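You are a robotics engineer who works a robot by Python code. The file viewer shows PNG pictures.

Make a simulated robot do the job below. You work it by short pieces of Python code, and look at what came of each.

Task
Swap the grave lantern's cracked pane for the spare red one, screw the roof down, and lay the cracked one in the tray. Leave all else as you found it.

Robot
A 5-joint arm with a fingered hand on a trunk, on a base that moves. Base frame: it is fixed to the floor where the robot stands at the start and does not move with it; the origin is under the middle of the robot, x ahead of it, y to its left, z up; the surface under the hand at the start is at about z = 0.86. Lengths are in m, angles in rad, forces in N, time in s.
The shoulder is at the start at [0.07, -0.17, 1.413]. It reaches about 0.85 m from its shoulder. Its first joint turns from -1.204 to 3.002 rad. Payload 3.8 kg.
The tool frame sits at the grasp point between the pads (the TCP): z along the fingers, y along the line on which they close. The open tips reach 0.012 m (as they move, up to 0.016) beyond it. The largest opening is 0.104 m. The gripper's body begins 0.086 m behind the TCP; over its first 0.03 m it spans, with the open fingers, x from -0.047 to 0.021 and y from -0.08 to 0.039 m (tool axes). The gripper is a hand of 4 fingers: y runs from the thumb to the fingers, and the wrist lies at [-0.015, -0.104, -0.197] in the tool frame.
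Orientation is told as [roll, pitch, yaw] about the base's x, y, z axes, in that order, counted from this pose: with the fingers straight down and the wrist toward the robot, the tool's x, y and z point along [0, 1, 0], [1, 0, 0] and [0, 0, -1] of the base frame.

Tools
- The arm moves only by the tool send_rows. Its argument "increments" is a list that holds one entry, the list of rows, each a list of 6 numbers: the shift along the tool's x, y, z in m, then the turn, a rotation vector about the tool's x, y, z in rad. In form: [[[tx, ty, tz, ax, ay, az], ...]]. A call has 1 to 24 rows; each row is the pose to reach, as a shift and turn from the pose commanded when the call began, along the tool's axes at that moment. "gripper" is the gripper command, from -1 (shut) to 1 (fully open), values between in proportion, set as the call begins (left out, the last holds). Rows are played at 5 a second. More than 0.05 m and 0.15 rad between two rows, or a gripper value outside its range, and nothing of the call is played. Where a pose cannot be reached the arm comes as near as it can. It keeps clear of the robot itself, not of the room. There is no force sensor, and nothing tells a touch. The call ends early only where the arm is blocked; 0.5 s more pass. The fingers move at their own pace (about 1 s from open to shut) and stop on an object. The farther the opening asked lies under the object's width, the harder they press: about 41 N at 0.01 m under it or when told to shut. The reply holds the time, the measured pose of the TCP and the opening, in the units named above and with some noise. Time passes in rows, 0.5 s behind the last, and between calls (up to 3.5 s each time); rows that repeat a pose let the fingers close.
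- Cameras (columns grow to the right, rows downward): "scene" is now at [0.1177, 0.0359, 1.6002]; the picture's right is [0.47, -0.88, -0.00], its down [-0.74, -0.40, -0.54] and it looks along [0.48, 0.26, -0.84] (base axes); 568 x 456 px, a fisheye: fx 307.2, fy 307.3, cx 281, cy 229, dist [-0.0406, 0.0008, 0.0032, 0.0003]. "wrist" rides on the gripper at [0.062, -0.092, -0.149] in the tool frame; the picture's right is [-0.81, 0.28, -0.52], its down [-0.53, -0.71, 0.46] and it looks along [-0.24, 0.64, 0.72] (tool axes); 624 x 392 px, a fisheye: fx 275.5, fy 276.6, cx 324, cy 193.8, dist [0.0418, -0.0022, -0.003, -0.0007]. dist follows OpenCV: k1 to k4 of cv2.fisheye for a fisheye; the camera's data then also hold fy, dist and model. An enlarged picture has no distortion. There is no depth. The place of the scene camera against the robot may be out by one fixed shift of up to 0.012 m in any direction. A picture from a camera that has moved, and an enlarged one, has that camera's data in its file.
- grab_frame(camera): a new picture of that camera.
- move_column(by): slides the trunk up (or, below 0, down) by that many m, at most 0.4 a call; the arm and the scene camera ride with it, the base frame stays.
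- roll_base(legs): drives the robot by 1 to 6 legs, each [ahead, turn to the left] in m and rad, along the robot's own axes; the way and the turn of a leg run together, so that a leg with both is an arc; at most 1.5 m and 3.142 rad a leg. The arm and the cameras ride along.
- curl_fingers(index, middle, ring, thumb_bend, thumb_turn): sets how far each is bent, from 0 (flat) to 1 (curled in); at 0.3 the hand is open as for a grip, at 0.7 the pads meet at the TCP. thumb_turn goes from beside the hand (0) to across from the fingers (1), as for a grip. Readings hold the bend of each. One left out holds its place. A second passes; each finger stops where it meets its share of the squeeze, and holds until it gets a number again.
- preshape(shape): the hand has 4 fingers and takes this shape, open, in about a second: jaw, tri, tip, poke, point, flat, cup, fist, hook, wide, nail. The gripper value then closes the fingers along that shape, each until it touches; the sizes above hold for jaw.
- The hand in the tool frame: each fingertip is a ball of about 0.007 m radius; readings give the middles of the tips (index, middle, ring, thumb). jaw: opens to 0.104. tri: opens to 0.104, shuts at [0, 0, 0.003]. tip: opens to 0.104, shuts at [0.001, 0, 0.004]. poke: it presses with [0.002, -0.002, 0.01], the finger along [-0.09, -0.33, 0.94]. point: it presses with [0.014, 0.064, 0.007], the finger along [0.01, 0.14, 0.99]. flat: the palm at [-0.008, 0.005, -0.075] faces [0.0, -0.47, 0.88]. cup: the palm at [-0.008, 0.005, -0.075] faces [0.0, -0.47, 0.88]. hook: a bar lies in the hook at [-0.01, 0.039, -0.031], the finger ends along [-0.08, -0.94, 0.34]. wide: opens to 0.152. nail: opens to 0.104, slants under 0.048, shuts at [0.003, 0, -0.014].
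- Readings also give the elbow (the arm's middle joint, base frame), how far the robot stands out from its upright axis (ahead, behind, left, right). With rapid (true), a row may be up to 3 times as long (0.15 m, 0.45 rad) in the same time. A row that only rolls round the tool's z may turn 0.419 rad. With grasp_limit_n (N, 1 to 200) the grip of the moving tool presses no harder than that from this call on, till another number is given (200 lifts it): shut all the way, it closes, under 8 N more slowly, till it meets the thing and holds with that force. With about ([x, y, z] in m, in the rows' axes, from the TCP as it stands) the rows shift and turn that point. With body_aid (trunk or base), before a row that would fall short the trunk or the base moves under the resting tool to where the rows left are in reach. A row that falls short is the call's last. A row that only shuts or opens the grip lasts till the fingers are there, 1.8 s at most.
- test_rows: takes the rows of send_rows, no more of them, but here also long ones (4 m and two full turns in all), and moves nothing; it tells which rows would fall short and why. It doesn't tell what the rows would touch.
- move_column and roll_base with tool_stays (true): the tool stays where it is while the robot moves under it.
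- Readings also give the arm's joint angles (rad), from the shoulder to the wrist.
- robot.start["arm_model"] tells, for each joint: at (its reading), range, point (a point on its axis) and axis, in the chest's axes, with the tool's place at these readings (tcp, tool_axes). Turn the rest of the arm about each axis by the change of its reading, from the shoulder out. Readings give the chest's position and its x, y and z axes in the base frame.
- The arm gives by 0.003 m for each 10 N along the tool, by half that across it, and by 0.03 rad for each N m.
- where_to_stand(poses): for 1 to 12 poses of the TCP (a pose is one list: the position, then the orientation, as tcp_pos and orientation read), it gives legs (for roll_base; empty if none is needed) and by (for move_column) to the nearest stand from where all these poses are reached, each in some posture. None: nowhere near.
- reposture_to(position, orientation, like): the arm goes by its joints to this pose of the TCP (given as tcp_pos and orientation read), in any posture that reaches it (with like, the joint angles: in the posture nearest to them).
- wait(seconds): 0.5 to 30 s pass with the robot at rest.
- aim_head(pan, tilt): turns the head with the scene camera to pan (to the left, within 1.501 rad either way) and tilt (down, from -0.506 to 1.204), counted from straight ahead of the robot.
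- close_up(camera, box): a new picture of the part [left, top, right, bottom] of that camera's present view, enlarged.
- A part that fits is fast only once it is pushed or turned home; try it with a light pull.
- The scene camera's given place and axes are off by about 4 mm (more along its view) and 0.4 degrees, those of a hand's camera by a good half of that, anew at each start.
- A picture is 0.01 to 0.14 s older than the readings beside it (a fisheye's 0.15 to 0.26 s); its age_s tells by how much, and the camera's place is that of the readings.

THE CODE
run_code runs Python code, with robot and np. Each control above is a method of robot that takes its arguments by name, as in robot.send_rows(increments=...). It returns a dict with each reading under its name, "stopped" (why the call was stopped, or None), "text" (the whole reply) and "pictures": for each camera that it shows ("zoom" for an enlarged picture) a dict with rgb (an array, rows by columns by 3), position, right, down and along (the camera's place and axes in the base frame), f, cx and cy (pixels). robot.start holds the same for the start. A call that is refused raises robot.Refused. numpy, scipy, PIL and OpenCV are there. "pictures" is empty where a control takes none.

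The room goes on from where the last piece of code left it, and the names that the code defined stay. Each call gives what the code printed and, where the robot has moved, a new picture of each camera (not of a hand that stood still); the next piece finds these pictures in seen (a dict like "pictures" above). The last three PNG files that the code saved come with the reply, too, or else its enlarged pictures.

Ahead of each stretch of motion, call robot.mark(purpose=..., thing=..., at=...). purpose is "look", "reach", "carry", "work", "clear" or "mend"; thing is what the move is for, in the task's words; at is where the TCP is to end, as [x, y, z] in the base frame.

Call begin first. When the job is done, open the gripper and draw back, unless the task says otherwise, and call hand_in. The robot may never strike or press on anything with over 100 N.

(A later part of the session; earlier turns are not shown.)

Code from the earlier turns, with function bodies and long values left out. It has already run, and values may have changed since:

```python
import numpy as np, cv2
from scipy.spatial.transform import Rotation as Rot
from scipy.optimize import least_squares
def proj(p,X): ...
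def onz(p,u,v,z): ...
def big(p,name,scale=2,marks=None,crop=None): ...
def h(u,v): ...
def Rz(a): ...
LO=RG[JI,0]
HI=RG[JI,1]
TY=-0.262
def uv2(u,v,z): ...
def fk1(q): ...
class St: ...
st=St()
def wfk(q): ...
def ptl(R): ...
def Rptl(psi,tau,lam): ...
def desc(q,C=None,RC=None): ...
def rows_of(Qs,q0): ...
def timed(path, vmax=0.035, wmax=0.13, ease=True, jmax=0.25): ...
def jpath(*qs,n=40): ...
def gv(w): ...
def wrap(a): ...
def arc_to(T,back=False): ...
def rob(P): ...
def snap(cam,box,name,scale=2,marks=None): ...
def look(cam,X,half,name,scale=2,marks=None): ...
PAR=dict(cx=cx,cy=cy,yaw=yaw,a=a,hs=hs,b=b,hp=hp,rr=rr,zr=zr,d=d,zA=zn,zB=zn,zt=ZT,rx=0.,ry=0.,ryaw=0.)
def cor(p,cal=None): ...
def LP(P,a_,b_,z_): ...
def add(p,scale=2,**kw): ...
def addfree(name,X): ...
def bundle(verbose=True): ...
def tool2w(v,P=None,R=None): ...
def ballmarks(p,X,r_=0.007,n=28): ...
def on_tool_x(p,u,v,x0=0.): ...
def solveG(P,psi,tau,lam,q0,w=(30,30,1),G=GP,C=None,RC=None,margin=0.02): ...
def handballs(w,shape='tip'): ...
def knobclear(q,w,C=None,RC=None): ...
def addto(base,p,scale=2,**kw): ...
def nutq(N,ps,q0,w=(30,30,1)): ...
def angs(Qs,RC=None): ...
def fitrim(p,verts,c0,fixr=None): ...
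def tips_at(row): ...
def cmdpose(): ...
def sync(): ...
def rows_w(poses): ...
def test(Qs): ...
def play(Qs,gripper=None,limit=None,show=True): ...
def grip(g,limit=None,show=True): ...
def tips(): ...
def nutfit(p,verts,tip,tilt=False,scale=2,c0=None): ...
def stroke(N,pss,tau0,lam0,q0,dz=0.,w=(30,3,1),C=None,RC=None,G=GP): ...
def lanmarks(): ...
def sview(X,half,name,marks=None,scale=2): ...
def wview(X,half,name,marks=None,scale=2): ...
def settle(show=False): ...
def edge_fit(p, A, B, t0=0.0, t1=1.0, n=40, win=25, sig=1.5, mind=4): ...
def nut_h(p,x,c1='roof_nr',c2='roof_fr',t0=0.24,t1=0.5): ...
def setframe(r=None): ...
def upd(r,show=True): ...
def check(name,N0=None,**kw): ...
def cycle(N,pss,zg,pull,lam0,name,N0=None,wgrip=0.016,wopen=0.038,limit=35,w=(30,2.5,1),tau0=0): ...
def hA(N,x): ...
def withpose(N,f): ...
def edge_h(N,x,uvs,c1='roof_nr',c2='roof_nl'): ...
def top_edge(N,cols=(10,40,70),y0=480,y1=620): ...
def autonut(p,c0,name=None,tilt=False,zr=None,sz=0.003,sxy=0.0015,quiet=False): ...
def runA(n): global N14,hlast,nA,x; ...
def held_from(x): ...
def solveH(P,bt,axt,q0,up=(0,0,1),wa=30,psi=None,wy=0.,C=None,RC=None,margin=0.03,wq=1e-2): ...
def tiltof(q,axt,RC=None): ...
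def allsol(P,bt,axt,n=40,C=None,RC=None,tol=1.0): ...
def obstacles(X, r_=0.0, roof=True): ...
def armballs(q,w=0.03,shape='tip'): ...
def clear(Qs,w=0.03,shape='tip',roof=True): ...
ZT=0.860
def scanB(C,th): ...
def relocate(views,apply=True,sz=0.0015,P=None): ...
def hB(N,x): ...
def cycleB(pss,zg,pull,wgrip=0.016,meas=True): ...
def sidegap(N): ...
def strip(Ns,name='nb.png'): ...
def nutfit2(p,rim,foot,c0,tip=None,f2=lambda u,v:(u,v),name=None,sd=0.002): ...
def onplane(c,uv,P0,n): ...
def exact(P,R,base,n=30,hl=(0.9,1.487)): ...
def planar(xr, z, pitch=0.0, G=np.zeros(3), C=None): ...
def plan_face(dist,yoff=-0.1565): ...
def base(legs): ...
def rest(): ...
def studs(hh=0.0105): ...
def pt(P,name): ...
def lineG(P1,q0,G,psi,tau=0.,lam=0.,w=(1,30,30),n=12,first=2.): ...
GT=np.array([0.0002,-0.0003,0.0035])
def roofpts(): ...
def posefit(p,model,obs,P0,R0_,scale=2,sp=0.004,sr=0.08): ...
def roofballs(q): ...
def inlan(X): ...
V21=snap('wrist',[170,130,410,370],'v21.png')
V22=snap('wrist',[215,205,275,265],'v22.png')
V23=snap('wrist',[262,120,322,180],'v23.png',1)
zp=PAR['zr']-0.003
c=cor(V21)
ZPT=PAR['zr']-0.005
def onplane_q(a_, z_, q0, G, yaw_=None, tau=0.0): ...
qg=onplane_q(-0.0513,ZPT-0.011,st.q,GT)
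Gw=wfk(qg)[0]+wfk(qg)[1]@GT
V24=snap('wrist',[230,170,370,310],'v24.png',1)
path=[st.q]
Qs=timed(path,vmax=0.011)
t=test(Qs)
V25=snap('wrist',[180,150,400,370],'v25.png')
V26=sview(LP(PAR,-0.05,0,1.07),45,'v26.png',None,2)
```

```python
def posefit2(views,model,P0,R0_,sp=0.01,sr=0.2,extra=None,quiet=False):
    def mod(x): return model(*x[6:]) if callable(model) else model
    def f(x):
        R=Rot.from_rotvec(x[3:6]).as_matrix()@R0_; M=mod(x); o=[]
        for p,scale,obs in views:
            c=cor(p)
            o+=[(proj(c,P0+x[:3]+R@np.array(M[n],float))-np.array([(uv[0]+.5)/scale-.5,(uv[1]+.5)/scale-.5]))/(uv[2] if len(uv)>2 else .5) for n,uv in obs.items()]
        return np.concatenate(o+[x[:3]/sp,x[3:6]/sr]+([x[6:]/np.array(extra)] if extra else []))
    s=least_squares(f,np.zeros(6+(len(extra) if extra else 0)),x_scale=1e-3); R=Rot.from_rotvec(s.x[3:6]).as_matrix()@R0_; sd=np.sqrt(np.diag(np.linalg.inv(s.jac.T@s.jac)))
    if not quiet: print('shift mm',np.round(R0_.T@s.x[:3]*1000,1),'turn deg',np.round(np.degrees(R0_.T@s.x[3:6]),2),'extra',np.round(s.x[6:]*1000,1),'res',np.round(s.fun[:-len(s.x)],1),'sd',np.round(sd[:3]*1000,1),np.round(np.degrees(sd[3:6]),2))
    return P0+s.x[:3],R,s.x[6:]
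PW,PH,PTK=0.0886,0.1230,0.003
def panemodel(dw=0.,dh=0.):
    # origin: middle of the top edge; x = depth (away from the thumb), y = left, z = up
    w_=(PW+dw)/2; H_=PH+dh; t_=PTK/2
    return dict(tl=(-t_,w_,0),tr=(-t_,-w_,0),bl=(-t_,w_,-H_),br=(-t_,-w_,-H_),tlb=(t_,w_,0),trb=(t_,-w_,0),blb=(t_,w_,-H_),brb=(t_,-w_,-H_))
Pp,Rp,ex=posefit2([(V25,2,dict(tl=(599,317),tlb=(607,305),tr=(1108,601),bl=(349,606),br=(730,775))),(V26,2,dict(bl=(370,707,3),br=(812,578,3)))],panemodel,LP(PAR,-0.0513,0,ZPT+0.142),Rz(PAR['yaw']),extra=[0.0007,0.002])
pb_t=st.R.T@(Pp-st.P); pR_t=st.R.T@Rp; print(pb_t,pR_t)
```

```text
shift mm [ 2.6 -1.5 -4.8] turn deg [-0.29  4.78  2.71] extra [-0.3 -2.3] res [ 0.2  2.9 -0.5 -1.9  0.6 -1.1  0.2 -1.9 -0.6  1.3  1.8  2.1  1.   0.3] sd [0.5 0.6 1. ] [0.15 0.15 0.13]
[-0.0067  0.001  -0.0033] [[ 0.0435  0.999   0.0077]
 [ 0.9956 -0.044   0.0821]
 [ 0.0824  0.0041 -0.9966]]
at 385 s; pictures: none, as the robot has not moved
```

```python
PH=0.1215
TRC=np.array([0.449,0.6207]); TRA=TY+np.radians(86.4); ZF=ZT+0.003
def trayp(s_,t_,z_): c_=uv2(*TRC,z_); return c_+Rz(TRA)@[s_,t_,0]
def intray(X): return Rz(TRA).T@(np.array(X)-uv2(*TRC,0))
def pane_w(q,C=None,RC=None):
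    C=st.C if C is None else C; RC=st.RC if RC is None else RC; p,R=fk1(q); return C+RC@(p+R@pb_t),RC@R@pR_t
def pane_pts(q,C=None,RC=None):
    P,R=pane_w(q,C,RC); return np.array([P+R@[0,b_*PW/2,-PH*t_] for b_ in (-1,0,1) for t_ in (0,.5,1)])
def solve_lay(s_,z_,q0,C=None,RC=None,e0=57):
    def f(q):
        P,R=pane_w(q,C,RC); B=P-R[:,2]*PH; L=intray(B); edge=Rz(TRA).T@R[:,1]
        return [(L[0]-s_)*1000,L[1]*1000,(L[2]-z_)*1000,edge[0]*100,edge[2]*100,(np.arcsin(R[2,2])-np.radians(e0))*0.5]
    return least_squares(f,q0,bounds=(LO+.03,HI-.03)).x
def solve_hand(s_,z_,q0,C=None,RC=None,G=GT,t_=0.):
    return solveG(trayp(s_,t_,z_),TRA+np.pi,np.radians(33),0,q0,w=(10,0.1,10),G=G,C=C,RC=RC,margin=0.03)
for hd in (26,30,34,38):
    th=TY+np.radians(hd); RC=Rz(th)
    q=solve_lay(0.093,ZF,np.array([0,0,1.7,-1.7,2.1]),st.C,RC); P,R=pane_w(q,st.C,RC); print(hd,desc(q,st.C,RC),'pane e',round(np.degrees(np.arcsin(R[2,2])),1))
    q=solve_hand(-0.02,ZF+0.02,q,st.C,RC); print('   ',desc(q,st.C,RC))
```

```text
26 P [0.6024 0.4858 0.9419] yaw/tau/lean [-112.1   43.6   -2.2] q [ 0.206 -0.114  1.489 -1.657  2.145] pane e 41.7
    P [0.5871 0.4619 0.8854] yaw/tau/lean [-108.6   41.8   -0. ] q [ 0.154 -0.074  1.368 -1.481  2.097]
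30 P [0.6037 0.4898 0.9463] yaw/tau/lean [-111.9   40.6   -1.9] q [ 0.202 -0.068  1.526 -1.711  2.207] pane e 44.6
    P [0.5871 0.462  0.8855] yaw/tau/lean [-108.6   38.8   -0. ] q [ 0.139 -0.027  1.401 -1.522  2.161]
34 P [0.6052 0.4943 0.9508] yaw/tau/lean [-111.8   37.4   -1.7] q [ 0.2   -0.022  1.555 -1.768  2.269] pane e 47.8
    P [0.5871 0.4622 0.8857] yaw/tau/lean [-108.6   35.5   -0. ] q [ 0.125  0.02   1.427 -1.567  2.224]
38 P [0.607  0.4995 0.9554] yaw/tau/lean [-111.7   34.    -1.5] q [ 0.203  0.024  1.574 -1.828  2.33 ] pane e 51.3
    P [0.5872 0.4623 0.8858] yaw/tau/lean [-108.6   31.9    0. ] q [ 0.112  0.067  1.445 -1.616  2.287]
at 385 s; pictures: none, as the robot has not moved
```

```python
def finger2d(T,tau):
    # T: tip centre (s,z over the floor); tool y -> (-cos,-sin), tool z -> (sin,-cos)
    ey=np.array([-np.cos(tau),-np.sin(tau)]); ez=np.array([np.sin(tau),-np.cos(tau)])
    K=np.array([(0,0,.007),(.0107,-.0074,.008),(.025,-.029,.009),(.008,-.078,.012)]); o=[]
    for i in range(3): o+=list(np.linspace(K[i],K[i+1],12))
    o=np.array(o); return T+o[:,:1]*ey+o[:,1:2]*ez,o[:,2]
def rest_angle(T,tau,piv=0.094):
    X,r_=finger2d(T,tau)
    for ang in np.radians(np.arange(70,-0.01,-0.2)):
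        dv=np.array([-np.cos(ang),np.sin(ang)]); t=np.clip((X-[piv,0])@dv,0,PH)
        if (np.linalg.norm(X-([piv,0]+t[:,None]*dv),axis=1)-r_).min()<0.0: return np.degrees(ang)
    return 0.
for tau in np.radians([32]):
    for T in [(0.094-0.111*np.cos(a),0.111*np.sin(a)) for a in np.radians([42,36,30,24,18,13,9,6])]+[(-0.02,0.0105),(-0.024,0.0105),(-0.027,0.0105),(-0.030,0.0105),(-0.033,0.0105),(-0.036,0.0105),(-0.039,0.011)]:
        X,r_=finger2d(np.array(T),tau); ang=rest_angle(np.array(T),tau)
        wall=(np.hypot(X[:,0]+0.0975,np.maximum(X[:,1]-0.029,0))-r_).min()
        print(np.round(T,4),'pane %.1f deg, edge %.1f mm'%(ang,PH*1000*np.sin(np.radians(ang))),'wall %.1f floor %.1f'%(wall*1000,(X[:,1]-r_).min()*1000))
```

```text
[0.0115 0.0743] pane 45.6 deg, edge 86.8 mm wall 82.9 floor 66.9
[0.0042 0.0652] pane 39.6 deg, edge 77.4 mm wall 71.7 floor 57.8
[-0.0021  0.0555] pane 33.6 deg, edge 67.2 mm wall 60.9 floor 48.1
[-0.0074  0.0451] pane 27.6 deg, edge 56.3 mm wall 51.2 floor 37.8
[-0.0116  0.0343] pane 21.6 deg, edge 44.7 mm wall 43.1 floor 26.9
[-0.0142  0.025 ] pane 16.6 deg, edge 34.7 mm wall 38.0 floor 17.6
[-0.0156  0.0174] pane 12.6 deg, edge 26.5 mm wall 34.4 floor 10.0
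[-0.0164  0.0116] pane 9.6 deg, edge 20.3 mm wall 32.1 floor 4.2
[-0.02    0.0105] pane 8.6 deg, edge 18.2 mm wall 28.3 floor 3.1
[-0.024   0.0105] pane 8.4 deg, edge 17.7 mm wall 24.5 floor 3.1
[-0.027   0.0105] pane 8.2 deg, edge 17.3 mm wall 21.7 floor 3.1
[-0.03    0.0105] pane 7.6 deg, edge 16.1 mm wall 18.7 floor 3.1
[-0.033   0.0105] pane 6.4 deg, edge 13.5 mm wall 15.8 floor 3.1
[-0.036   0.0105] pane 0.0 deg, edge 0.0 mm wall 13.0 floor 3.1
[-0.039  0.011] pane 0.0 deg, edge 0.0 mm wall 10.3 floor 3.6
at 385 s; pictures: none, as the robot has not moved
```

```python
qr=solveG(st.Pc+st.Rc@GT+Rz(PAR['yaw'])@[-0.03,0,0.004],PAR['yaw'],0,0,st.q,w=(30,3,10),G=GT); print(desc(qr),pane_pts(qr)[:,2].min())
Qs=timed(jpath(st.q,qr),vmax=0.015); t=test(Qs); print(t); assert 'every' in t
STAND_P=(st.CN.copy(),st.th); PAR_P=dict(PAR)
play(Qs); base([[0,wrap(TY+np.radians(38)-st.th)]]); rest(); print(st.r['fingertips'])
V27=snap('wrist',[180,150,400,370],'v27.png')
```

```text
P [0.4702 0.2154 1.1639] yaw/tau/lean [-14.4   0.   -0. ] q [ 0.1   -0.001  2.463 -1.917 -0.001] 1.0460112133094688
every row is in reach
t 386.3 None | tcp [0.4706 0.2148 1.1643] meas-cmd [ 0.4 -0.6  0.4] [0.001 0.001 0.003] w 0.0 ptl [-14.2   0.1   0.1] flex [-0.7 -0.7  0.2]
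t 389.6 None | tcp [0.547  0.4912 1.1644] meas-cmd [-1.1  1.5  0.5] [0.    0.001 0.001] w 0.0 ptl [23.4  0.1  0.1] flex [0. 0. 0.]
base uv [-0.021   0.4792  1.4751] heading 23.04210261374088
[[0.0126, 0.0048, 0.0042], [-0.01, 0.0059, 0.0037], [-0.0256, -0.0033, -0.0662], [0.0013, -0.0071, 0.0027]]
at 390 s; pictures: scene, wrist, v27.png
```

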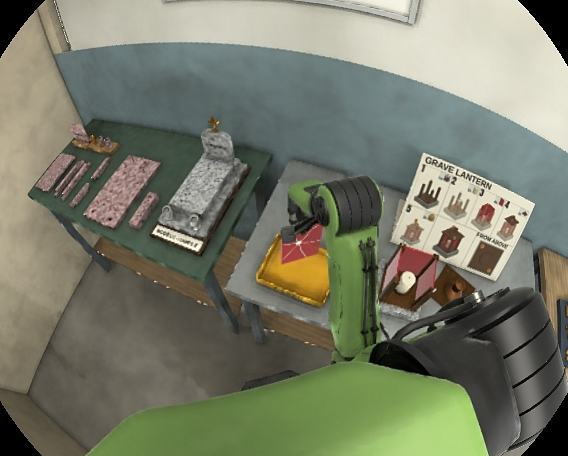

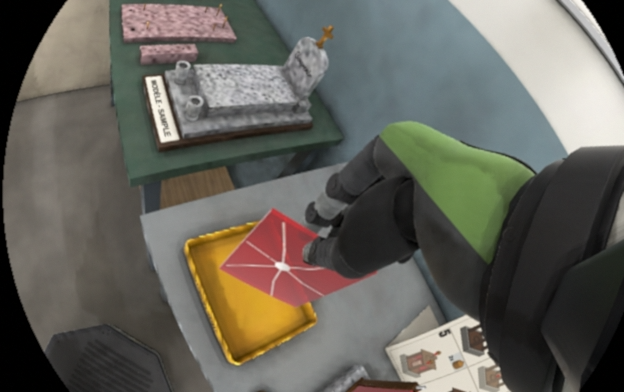

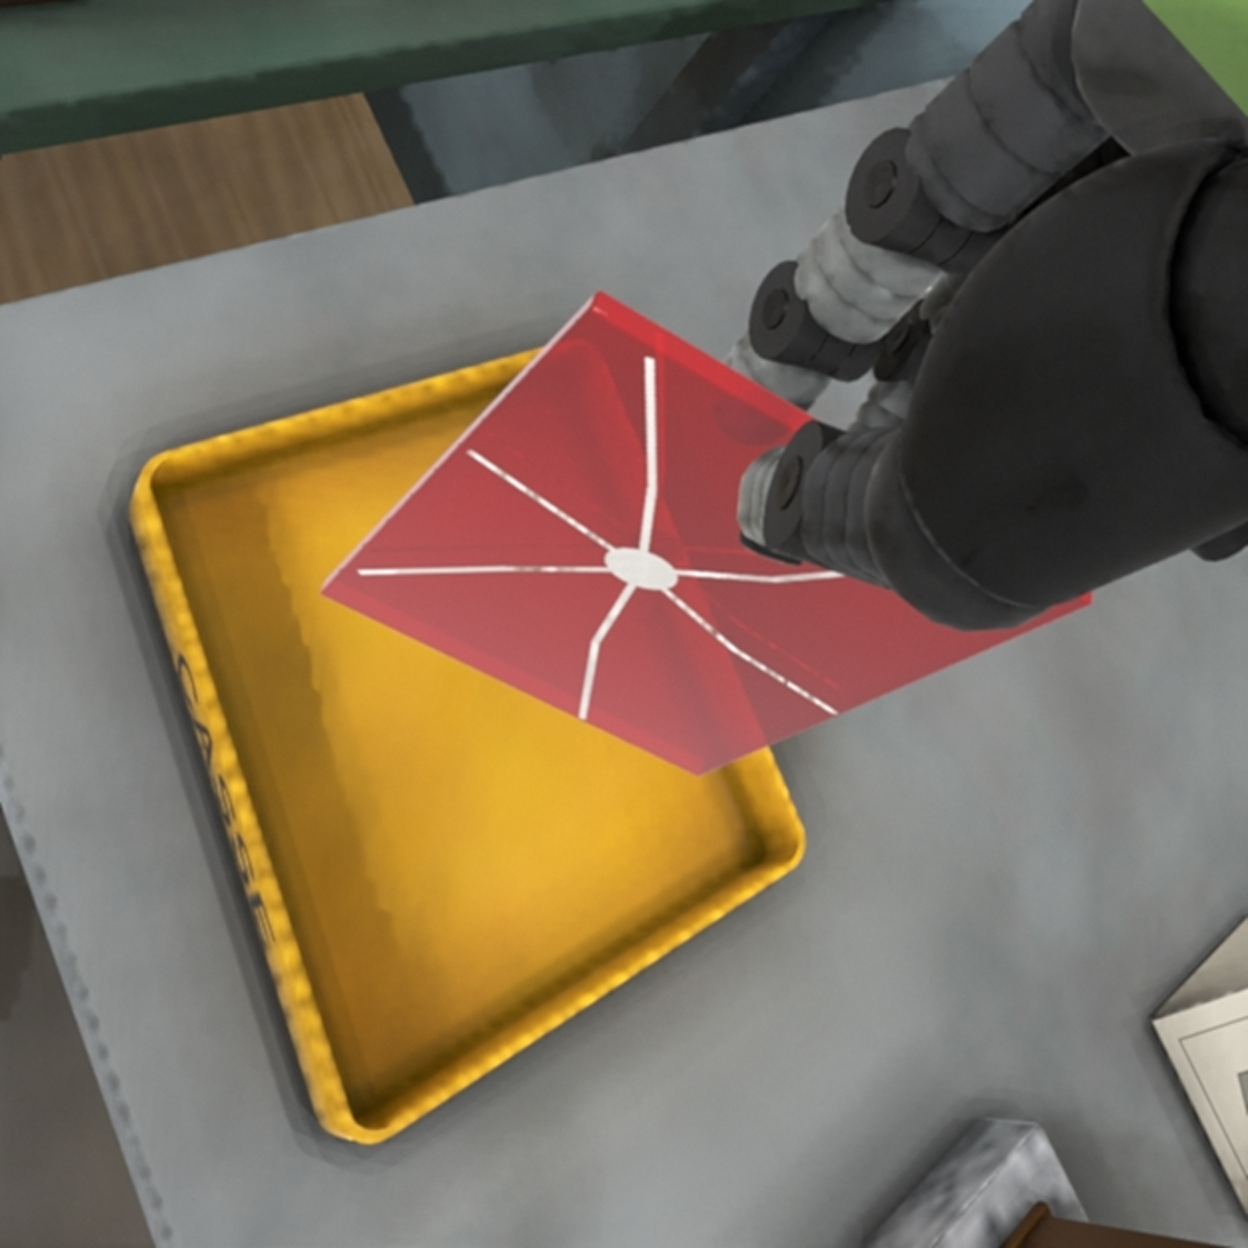

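```python
Pp,Rp,ex=posefit2([(V27,2,dict(tl=(592,303),tlb=(600,291),tr=(1090,602),bl=(322,593),br=(699,776)))],panemodel,st.P+st.R@pb_t,st.R@pR_t,sp=0.002,extra=[0.0005,0.0015])
pb_t=st.R.T@(Pp-st.P); pR_t=st.R.T@Rp; print(pb_t,pR_t)
c=cor(V27)
for n,uvs in dict(left=[(200,434),(400,385),(520,351)],right=[(400,1130),(600,1003),(780,885)],near_in=[(156,500),(252,800),(350,1100)],far=[(775,765),(798,820)]).items():
    print(n,[np.round(intray(onz(c,*h(*uv),0.8915))[:2]*1000,1) for uv in uvs])
qL=solve_lay(0.093,ZF,np.array([0.2,0.02,1.57,-1.83,2.33])); print(desc(qL))
def solve_lay2(s_,z_,q0,t_=0.):
    def f(q):
        P,R=pane_w(q); B=P-R[:,2]*PH; L=intray(B); edge=Rz(TRA).T@R[:,1]
        return [(L[0]-s_)*1000,(L[1]-t_)*1000,(L[2]-z_)*1000,edge[0]*100,edge[2]*100]
    return least_squares(f,q0,bounds=(LO+.03,HI-.03)).x
for s_,dz in ((0.085,0.02),(0.07,0.05)):
    q=solve_lay2(s_,ZF+dz,qL); print(desc(q),[np.round(intray(X),3) for X in pane_pts(q)[[2,8]]])
qW=solve_lay2(0.084,ZF+0.02,qL); Qs=timed(jpath(st.q,qW),vmax=0.03,wmax=0.11)
for q in Qs[1::2]: print(np.round(np.degrees(ptl(wfk(q)[1]))),[np.round(intray(X),3) for X in pane_pts(q)[[2,8]]],round(np.degrees(np.arcsin(pane_w(q)[1][2,2]))))
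```

```text
shift mm [ 0.8  1.5 -1. ] turn deg [ 1.87  0.53 -0.94] extra [-0.   0.3] res [ 0.2  2.3 -0.2 -2.   0.1 -0.3  0.  -0.4 -0.1  0.4] sd [0.6 0.1 0.7] [0.09 0.19 0.13]
[-0.0051  0.0016 -0.0022] [[ 0.0272  0.9993 -0.0246]
 [ 0.9954 -0.0248  0.0924]
 [ 0.0917 -0.027  -0.9954]]
left [array([99.2, 62.5]), array([98. , -1.5]), array([ 98.9, -47.3])]
right [array([-104.3,   67.6]), array([-105. ,    5.8]), array([-104.8,  -63.9])]
near_in [array([82.7, 79.4]), array([-9.1, 78.3]), array([-91.1,  76.9])]
far [array([-70.8, -79.4]), array([-90.2, -79.5])]
P [0.6056 0.5002 0.9567] yaw/tau/lean [-110.3   33.3   -2.5] q [ 0.215  0.024  1.563 -1.847  2.297]
P [0.6034 0.4938 0.9777] yaw/tau/lean [-110.3   32.6   -2.5] q [ 0.216  0.034  1.636 -1.93   2.294] [array([0.085, 0.044, 0.883]), array([ 0.085, -0.044,  0.883])]
P [0.5924 0.4798 1.0041] yaw/tau/lean [-108.    34.2    1.8] q [ 0.148  0.053  1.817 -1.977  2.296] [array([0.071, 0.044, 0.909]), array([ 0.071, -0.044,  0.914])]
[16.  3.  5.] [array([-0.039,  0.037,  1.029]), array([0.032, 0.088, 1.039])] 79
[ 6.  8. 10.] [array([-0.025,  0.056,  1.013]), array([0.053, 0.092, 1.031])] 72
[-4. 14. 14.] [array([-0.009,  0.072,  0.999]), array([0.074, 0.09 , 1.023])] 66
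[-14.  19.  16.] [array([0.008, 0.084, 0.987]), array([0.092, 0.084, 1.013])] 60
[-25.  25.  17.] [array([0.025, 0.091, 0.976]), array([0.108, 0.072, 1.003])] 55
[-37.  29.  16.] [array([0.043, 0.094, 0.965]), array([0.119, 0.057, 0.989])] 51
[-50.  33.  13.] [array([0.058, 0.092, 0.953]), array([0.126, 0.038, 0.973])] 49
[-64.  36.  10.] [array([0.071, 0.086, 0.94 ]), array([0.126, 0.018, 0.955])] 48
[-79.  36.   5.] [array([0.081, 0.076, 0.925]), array([ 0.121, -0.003,  0.934])] 48
[-93.  36.   1.] [array([0.086, 0.063, 0.907]), array([ 0.108, -0.023,  0.912])] 49
[-107.   33.   -2.] [array([0.085, 0.048, 0.888]), array([ 0.09 , -0.04 ,  0.889])] 51
at 390 s; pictures: none, as the robot has not moved
```

```python
import inspect
TRC=np.array(TRC,float)
qL=solve_lay2(0.090,ZF,np.array([0.215,0.024,1.563,-1.847,2.297]))
qW=solve_lay2(0.080,ZF+0.016,qL)
qV=solve_lay2(0.055,ZF+0.055,qW)
for nm,q in (('L',qL),('W',qW),('V',qV)):
    P,R=pane_w(q); print(nm,np.round(q,3),'top',np.round(intray(P),4),'bot',np.round(intray(P-R[:,2]*PH),4),'pane elev',np.degrees(np.arcsin(R[2,2])).round(1),np.degrees(ptl(wfk(q)[1])).round(1))
path=jpath(st.q,qV,qW); Qs=timed(path,0.035,0.14)
print(len(Qs),test(Qs[:24]))
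for q in Qs:
    X=np.array([intray(p) for p in pane_pts(q)]); print(np.round(q,2),'low corners',np.round(X[2],3),np.round(X[8],3))
print(clear(Qs,0.003,'tri',False))
S=sview(trayp(0,0,0.93),130,'s.png')
```

```text
L [ 0.212  0.027  1.568 -1.852  2.296] top [0.0145 0.     0.9582] bot [0.09  0.    0.863] pane elev 51.6 [-110.3   33.1   -2.5]
W [ 0.21   0.039  1.633 -1.925  2.293] top [0.006  0.     0.9754] bot [0.08  0.    0.879] pane elev 52.5 [-110.3   32.2   -2.4]
V [ 0.102  0.073  1.886 -1.977  2.301] top [-0.0212  0.0093  1.0089] bot [0.0562 0.0004 0.9157] pane elev 50.1 [-106.9   34.3    3.9]
21 every row is in reach
[ 0.1   0.    2.46 -1.92  0.07] low corners [-0.045  0.027  1.043] [0.022 0.084 1.049]
[ 0.1   0.01  2.46 -1.93  0.21] low corners [-0.038  0.039  1.041] [0.035 0.087 1.053]
[ 0.1   0.02  2.46 -1.93  0.34] low corners [-0.029  0.049  1.039] [0.048 0.088 1.058]
[ 0.1   0.02  2.45 -1.94  0.48] low corners [-0.019  0.058  1.039] [0.061 0.087 1.063]
[ 0.1   0.03  2.45 -1.94  0.62] low corners [-0.009  0.065  1.039] [0.073 0.084 1.069]
[ 0.1   0.03  2.44 -1.94  0.76] low corners [0.003 0.071 1.04 ] [0.084 0.078 1.074]
[ 0.1   0.04  2.43 -1.95  0.89] low corners [0.014 0.075 1.04 ] [0.094 0.071 1.079]
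[ 0.1   0.04  2.42 -1.95  1.03] low corners [0.026 0.077 1.041] [0.103 0.062 1.083]
[ 0.1   0.05  2.4  -1.96  1.16] low corners [0.037 0.077 1.042] [0.11  0.051 1.086]
[ 0.1   0.05  2.39 -1.96  1.3 ] low corners [0.048 0.075 1.043] [0.116 0.039 1.087]
[ 0.1   0.06  2.37 -1.96  1.43] low corners [0.059 0.072 1.042] [0.12  0.025 1.086]
[ 0.1   0.06  2.34 -1.97  1.57] low corners [0.068 0.067 1.04 ] [0.121 0.011 1.084]
[ 0.1   0.06  2.31 -1.97  1.7 ] low corners [0.076 0.06  1.037] [ 0.121 -0.004  1.078]
[ 0.1   0.07  2.27 -1.97  1.83] low corners [0.082 0.052 1.03 ] [ 0.118 -0.019  1.068]
[ 0.1   0.07  2.23 -1.97  1.95] low corners [0.085 0.044 1.02 ] [ 0.112 -0.033  1.054]
[ 0.1   0.07  2.17 -1.98  2.08] low corners [0.086 0.036 1.005] [ 0.104 -0.046  1.033]
[ 0.1   0.07  2.1  -1.98  2.19] low corners [0.082 0.031 0.981] [ 0.091 -0.054  1.004]
[ 0.1   0.07  2.   -1.98  2.27] low corners [0.072 0.033 0.949] [ 0.075 -0.055  0.964]
[ 0.1   0.07  1.9  -1.98  2.3 ] low corners [0.058 0.043 0.915] [ 0.058 -0.045  0.924]
[ 0.16  0.05  1.73 -1.95  2.3 ] low corners [0.068 0.045 0.889] [ 0.068 -0.044  0.891]
[ 0.21  0.04  1.63 -1.92  2.29] low corners [0.08  0.044 0.879] [ 0.08  -0.044  0.879]
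{'lantern': 0.14, 'rack': 0.397, 'card': 0.49, 'table': 0.1}
at 390 s; pictures: scene, wrist, s.png
```

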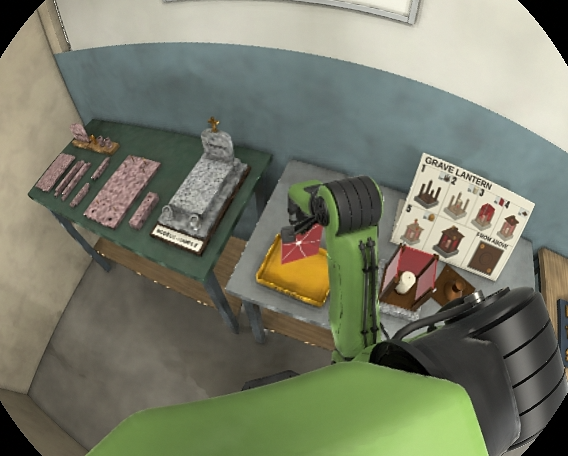

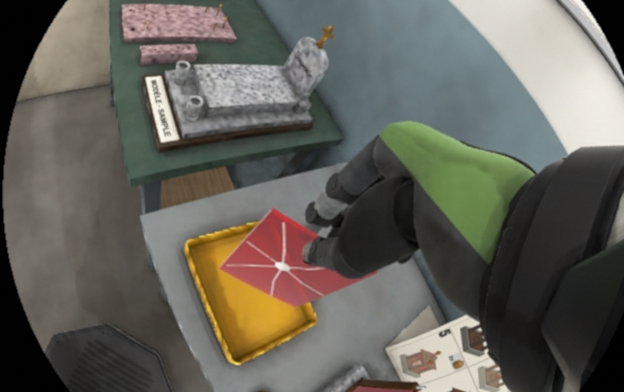

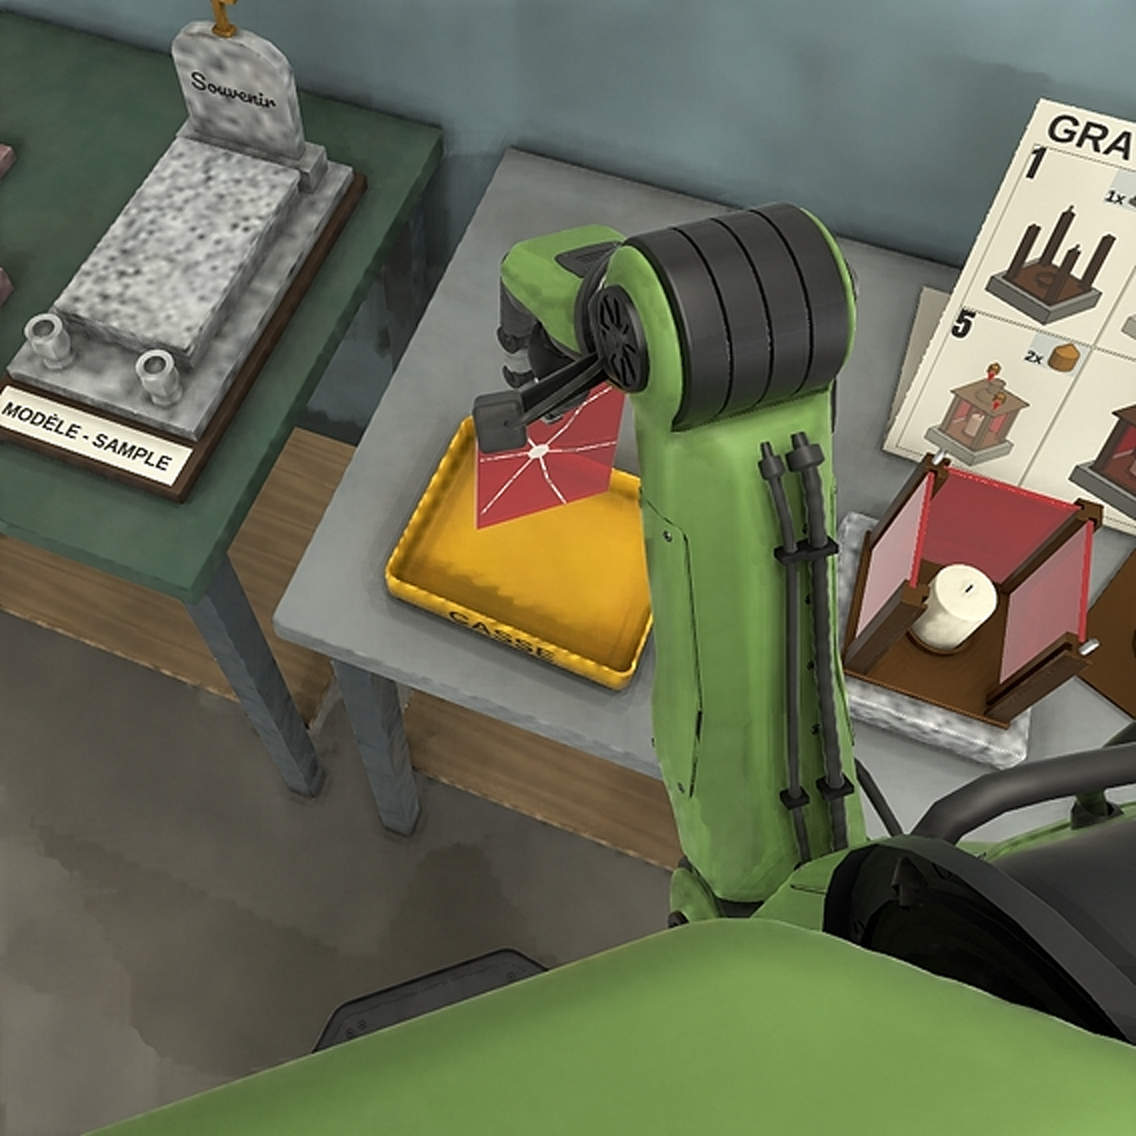

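```python
qW=solve_lay2(0.072,ZF+0.028,qL); print(np.round(qW,3),intray(pane_w(qW)[0]))
path=jpath(st.q,qV,qW); Qs=timed(path,0.03,0.13); print(len(Qs),test(Qs[:24]))
robot.mark(purpose='carry',thing='cracked pane',at=[float(v) for v in wfk(qL)[0]])
play(Qs); settle(True)
P,R=pane_w(st.q); M=panemodel()
mk=[P+R@np.array(v) for v in M.values()]+[trayp(a,b,ZF) for a in (-0.101,0.095) for b in (-.077,.078)]
V28=sview(trayp(0.02,0,0.92),60,'s.png',mk); W28=wview(P-R[:,2]*0.07,110,'w.png',mk)
print(tips())
```

```text
[ 0.207  0.05   1.682 -1.977  2.291] [-0.0009  0.0002  0.9881]
22 every row is in reach
t 394.4 None | tcp [0.5999 0.4848 0.9878] meas-cmd [0.3 1.6 0.9] [ 0.001  0.001 -0.002] w 0.0 ptl [-110.4   31.6   -2.3] flex [0.2 0.2 0. ]
t 394.9 None | tcp [0.6001 0.4844 0.988 ] meas-cmd [0.5 1.2 1.1] [ 0.     0.001 -0.001] w 0.0 ptl [-110.3   31.6   -2.3] flex [0.3 0.2 0. ]
index [0.0039 0.0053 0.004 ] thumb [-0.0036 -0.0071  0.002 ] mid [ 0.0001 -0.0009  0.003 ]
at 395 s; pictures: scene, wrist, s.png, w.png
```

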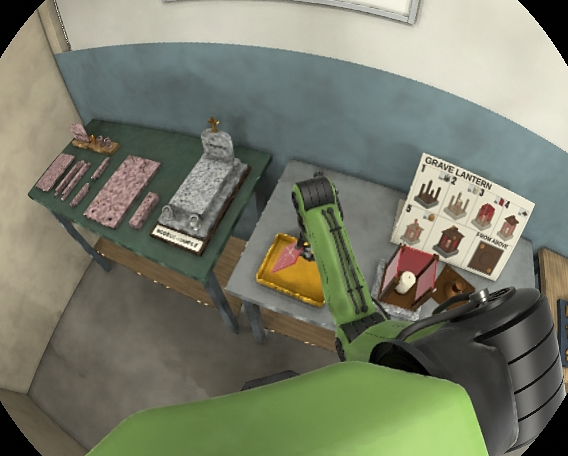

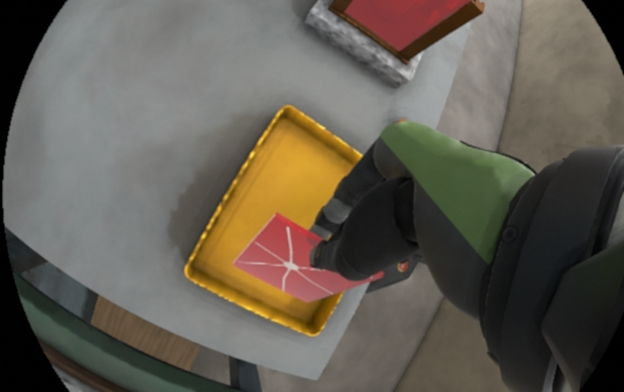

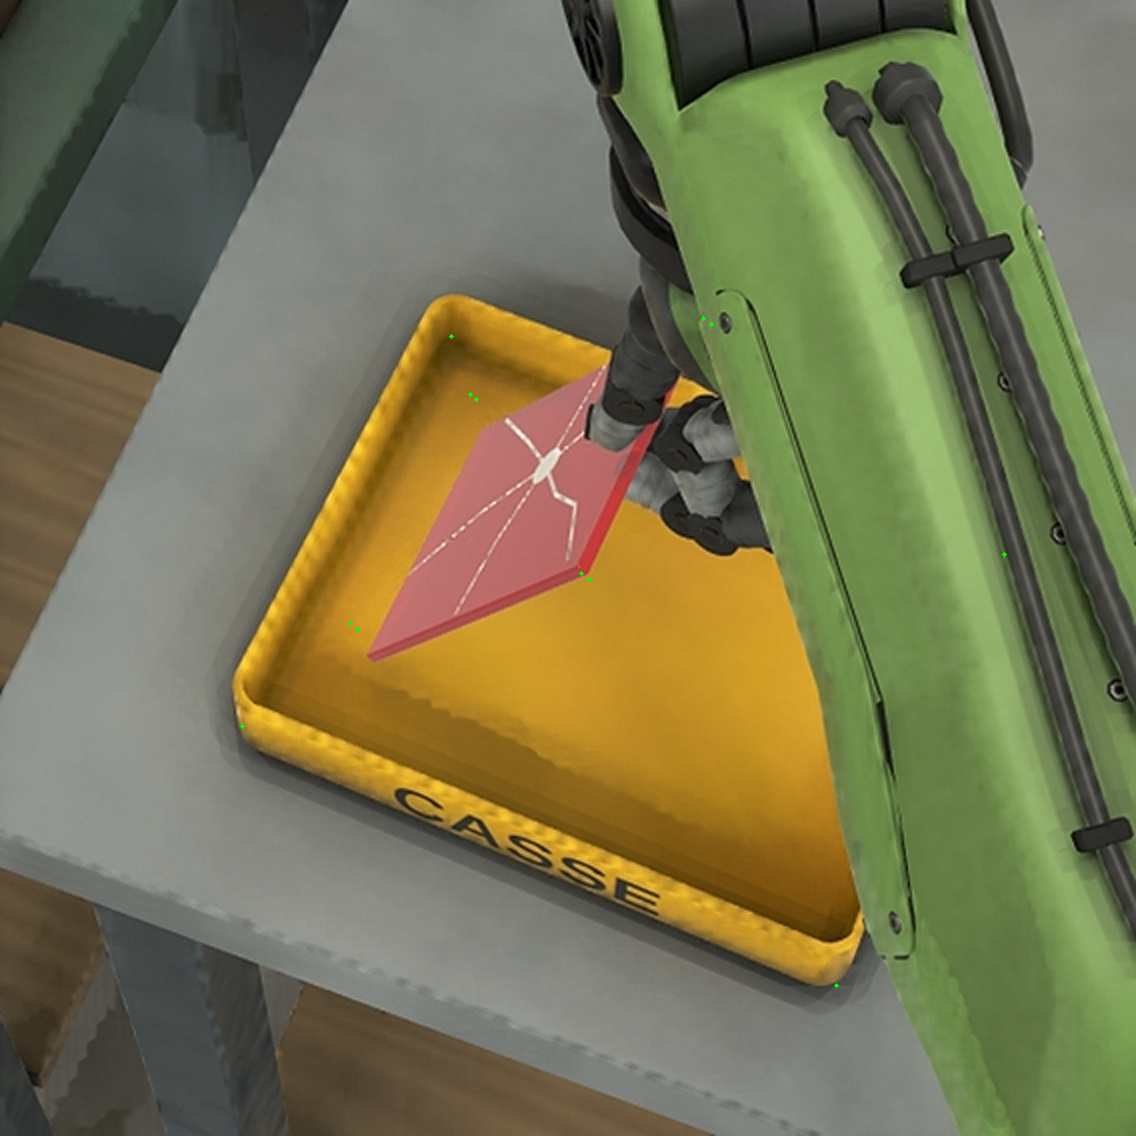

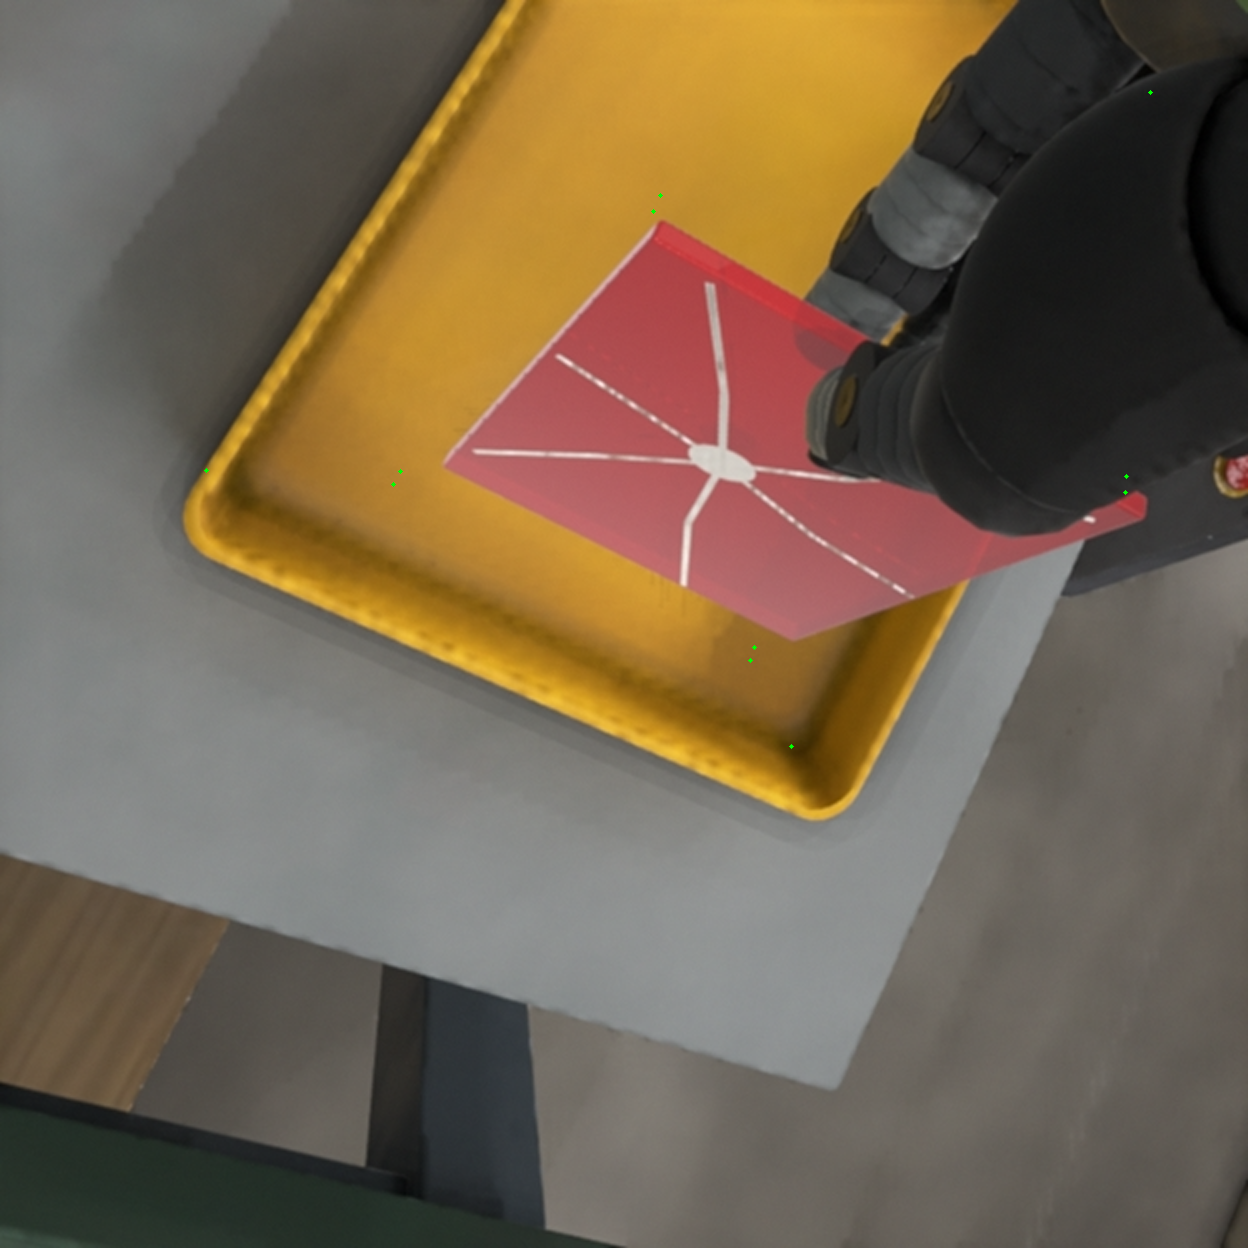

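```python
P,R=pane_w(st.q); M=panemodel()
for n,v in M.items(): print(n,np.round(np.array(proj(cor(V28),P+R@np.array(v)))*2),np.round(np.array(proj(cor(W28),P+R@np.array(v)))*2))
```

```text
tl [703. 317.] [653. 210.]
tr [581. 573.] [1124.  492.]
bl [469. 393.] [392. 484.]
br [349. 623.] [750. 659.]
tlb [710. 324.] [660. 195.]
trb [589. 579.] [1125.  475.]
blb [476. 399.] [399. 471.]
brb [356. 628.] [754. 646.]
at 395 s; pictures: none, as the robot has not moved
```

```python
P1,R1,ex=posefit2([(V28,2,dict(tr=(577,565),trb=(586,573),br=(367,656),brb=(374,661),bl=(481,432))),(W28,2,dict(tl=(653,234),tlb=(661,221),tr=(1144,517),trb=(1145,499),bl=(444,464),br=(794,640)))],panemodel,P,R,extra=[0.0005,0.001])
p,Rt=wfk(st.q); pb_t=Rt.T@(P1-p); pR_t=Rt.T@R1; print(pb_t,np.round(pR_t,3))
print('top',intray(P1),'bot',intray(P1-R1[:,2]*PH),'elev',np.degrees(np.arcsin(R1[2,2])))
print([np.round(intray(x),4) for x in pane_pts(st.q)[[2,8]]])
for s_ in (0.09,0.085,0.08):
    q=solve_lay2(s_,ZF+0.001,st.q); P,R=pane_w(q); print(s_,np.round(q,3),'top',np.round(intray(P),4),'elev',np.degrees(np.arcsin(R[2,2])).round(1),np.degrees(ptl(wfk(q)[1])).round(1),[np.round(intray(x),4) for x in pane_pts(q)[[2,8]]])
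print(st.r['fingertips'],st.r['bend'])
```

```text
shift mm [-3.9 -1.4  1.5] turn deg [-2.87 -5.75 -0.88] extra [-0.3  0.1] res [-2.4  0.1 -2.9 -1.6 -2.7 -0.6 -2.  -0.2 -1.3 -2.7 -0.2  1.6  0.  -2.  -0.3 -1.6  1.2 -1.2  1.8 -0.7  0.8 -3.2] sd [0.1 0.1 0.2] [0.09 0.09 0.07]
[-0.0066 -0.0021 -0.004 ] [[ 0.012  1.     0.023]
 [ 1.    -0.012 -0.009]
 [-0.008  0.024 -1.   ]]
top [0.0014 0.0016 0.9917] bot [0.0641 0.0075 0.8878] elev 58.74462450985989
[array([0.0635, 0.0518, 0.8899]), array([ 0.0648, -0.0367,  0.8857])]
0.09 [ 0.177  0.024  1.615 -1.797  2.317] top [ 0.0198 -0.      0.9632] elev 54.7 [-109.4   35.8    0.9] [array([0.09  , 0.0443, 0.864 ]), array([ 0.09  , -0.0443,  0.864 ])]
0.085 [ 0.173  0.03   1.623 -1.806  2.316] top [0.0156 0.     0.9637] elev 55.1 [-109.4   35.4    0.9] [array([0.085 , 0.0443, 0.864 ]), array([ 0.085 , -0.0443,  0.864 ])]
0.08 [ 0.168  0.036  1.632 -1.815  2.315] top [ 0.0113 -0.      0.9642] elev 55.6 [-109.4   34.9    0.9] [array([0.08  , 0.0443, 0.864 ]), array([ 0.08  , -0.0443,  0.864 ])]
[[0.0039, 0.0053, 0.004], [-0.0125, 0.0067, 0.0032], [-0.0256, -0.0033, -0.0662], [-0.0036, -0.0071, 0.002]] [0.7, 0.7, 1.0, 0.7, 1.0]
at 395 s; pictures: none, as the robot has not moved
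```

```python
qL=solve_lay2(0.089,ZF+0.0012,st.q); qM=solve_lay2(0.082,ZF+0.010,qL)
Qs=timed(jpath(st.q,qM,qL),0.009,0.05); print(len(Qs),test(Qs))
for q in Qs: print([np.round(intray(x),4) for x in pane_pts(q)[[2,8]]])
play(Qs); settle(True)
P,R=pane_w(st.q); mk=[P+R@np.array(v) for v in panemodel().values()]
V29=sview(trayp(0.02,0,0.90),55,'s.png',mk); W29=wview(P-R[:,2]*0.07,110,'w.png',mk); print(st.r['fingertips'])
```

```text
5 every row is in reach
[array([0.0661, 0.0505, 0.886 ]), array([ 0.0671, -0.0381,  0.8827])]
[array([0.0724, 0.0481, 0.8788]), array([ 0.0727, -0.0405,  0.8771])]
[array([0.0806, 0.0449, 0.8735]), array([ 0.0806, -0.0437,  0.8733])]
[array([0.0869, 0.0438, 0.8677]), array([ 0.0868, -0.0448,  0.8679])]
[array([0.089 , 0.0443, 0.8642]), array([ 0.089 , -0.0443,  0.8642])]
t 396.3 None | tcp [0.6077 0.5006 0.96  ] meas-cmd [0.7 1.1 0.9] [ 0.002  0.    -0.   ] w 0.0 ptl [-109.5   35.8    0.8] flex [-0.1 -0.1  0. ]
t 396.8 None | tcp [0.6075 0.5006 0.96  ] meas-cmd [0.5 1.1 0.9] [ 0.002  0.    -0.   ] w 0.0 ptl [-109.5   35.8    0.8] flex [-0.1 -0.1  0. ]
[[0.0041, 0.0042, 0.0043], [-0.0101, 0.0064, 0.004], [-0.0256, -0.0033, -0.0662], [-0.005, -0.0073, 0.0021]]
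at 397 s; pictures: scene, wrist, s.png, w.png
```

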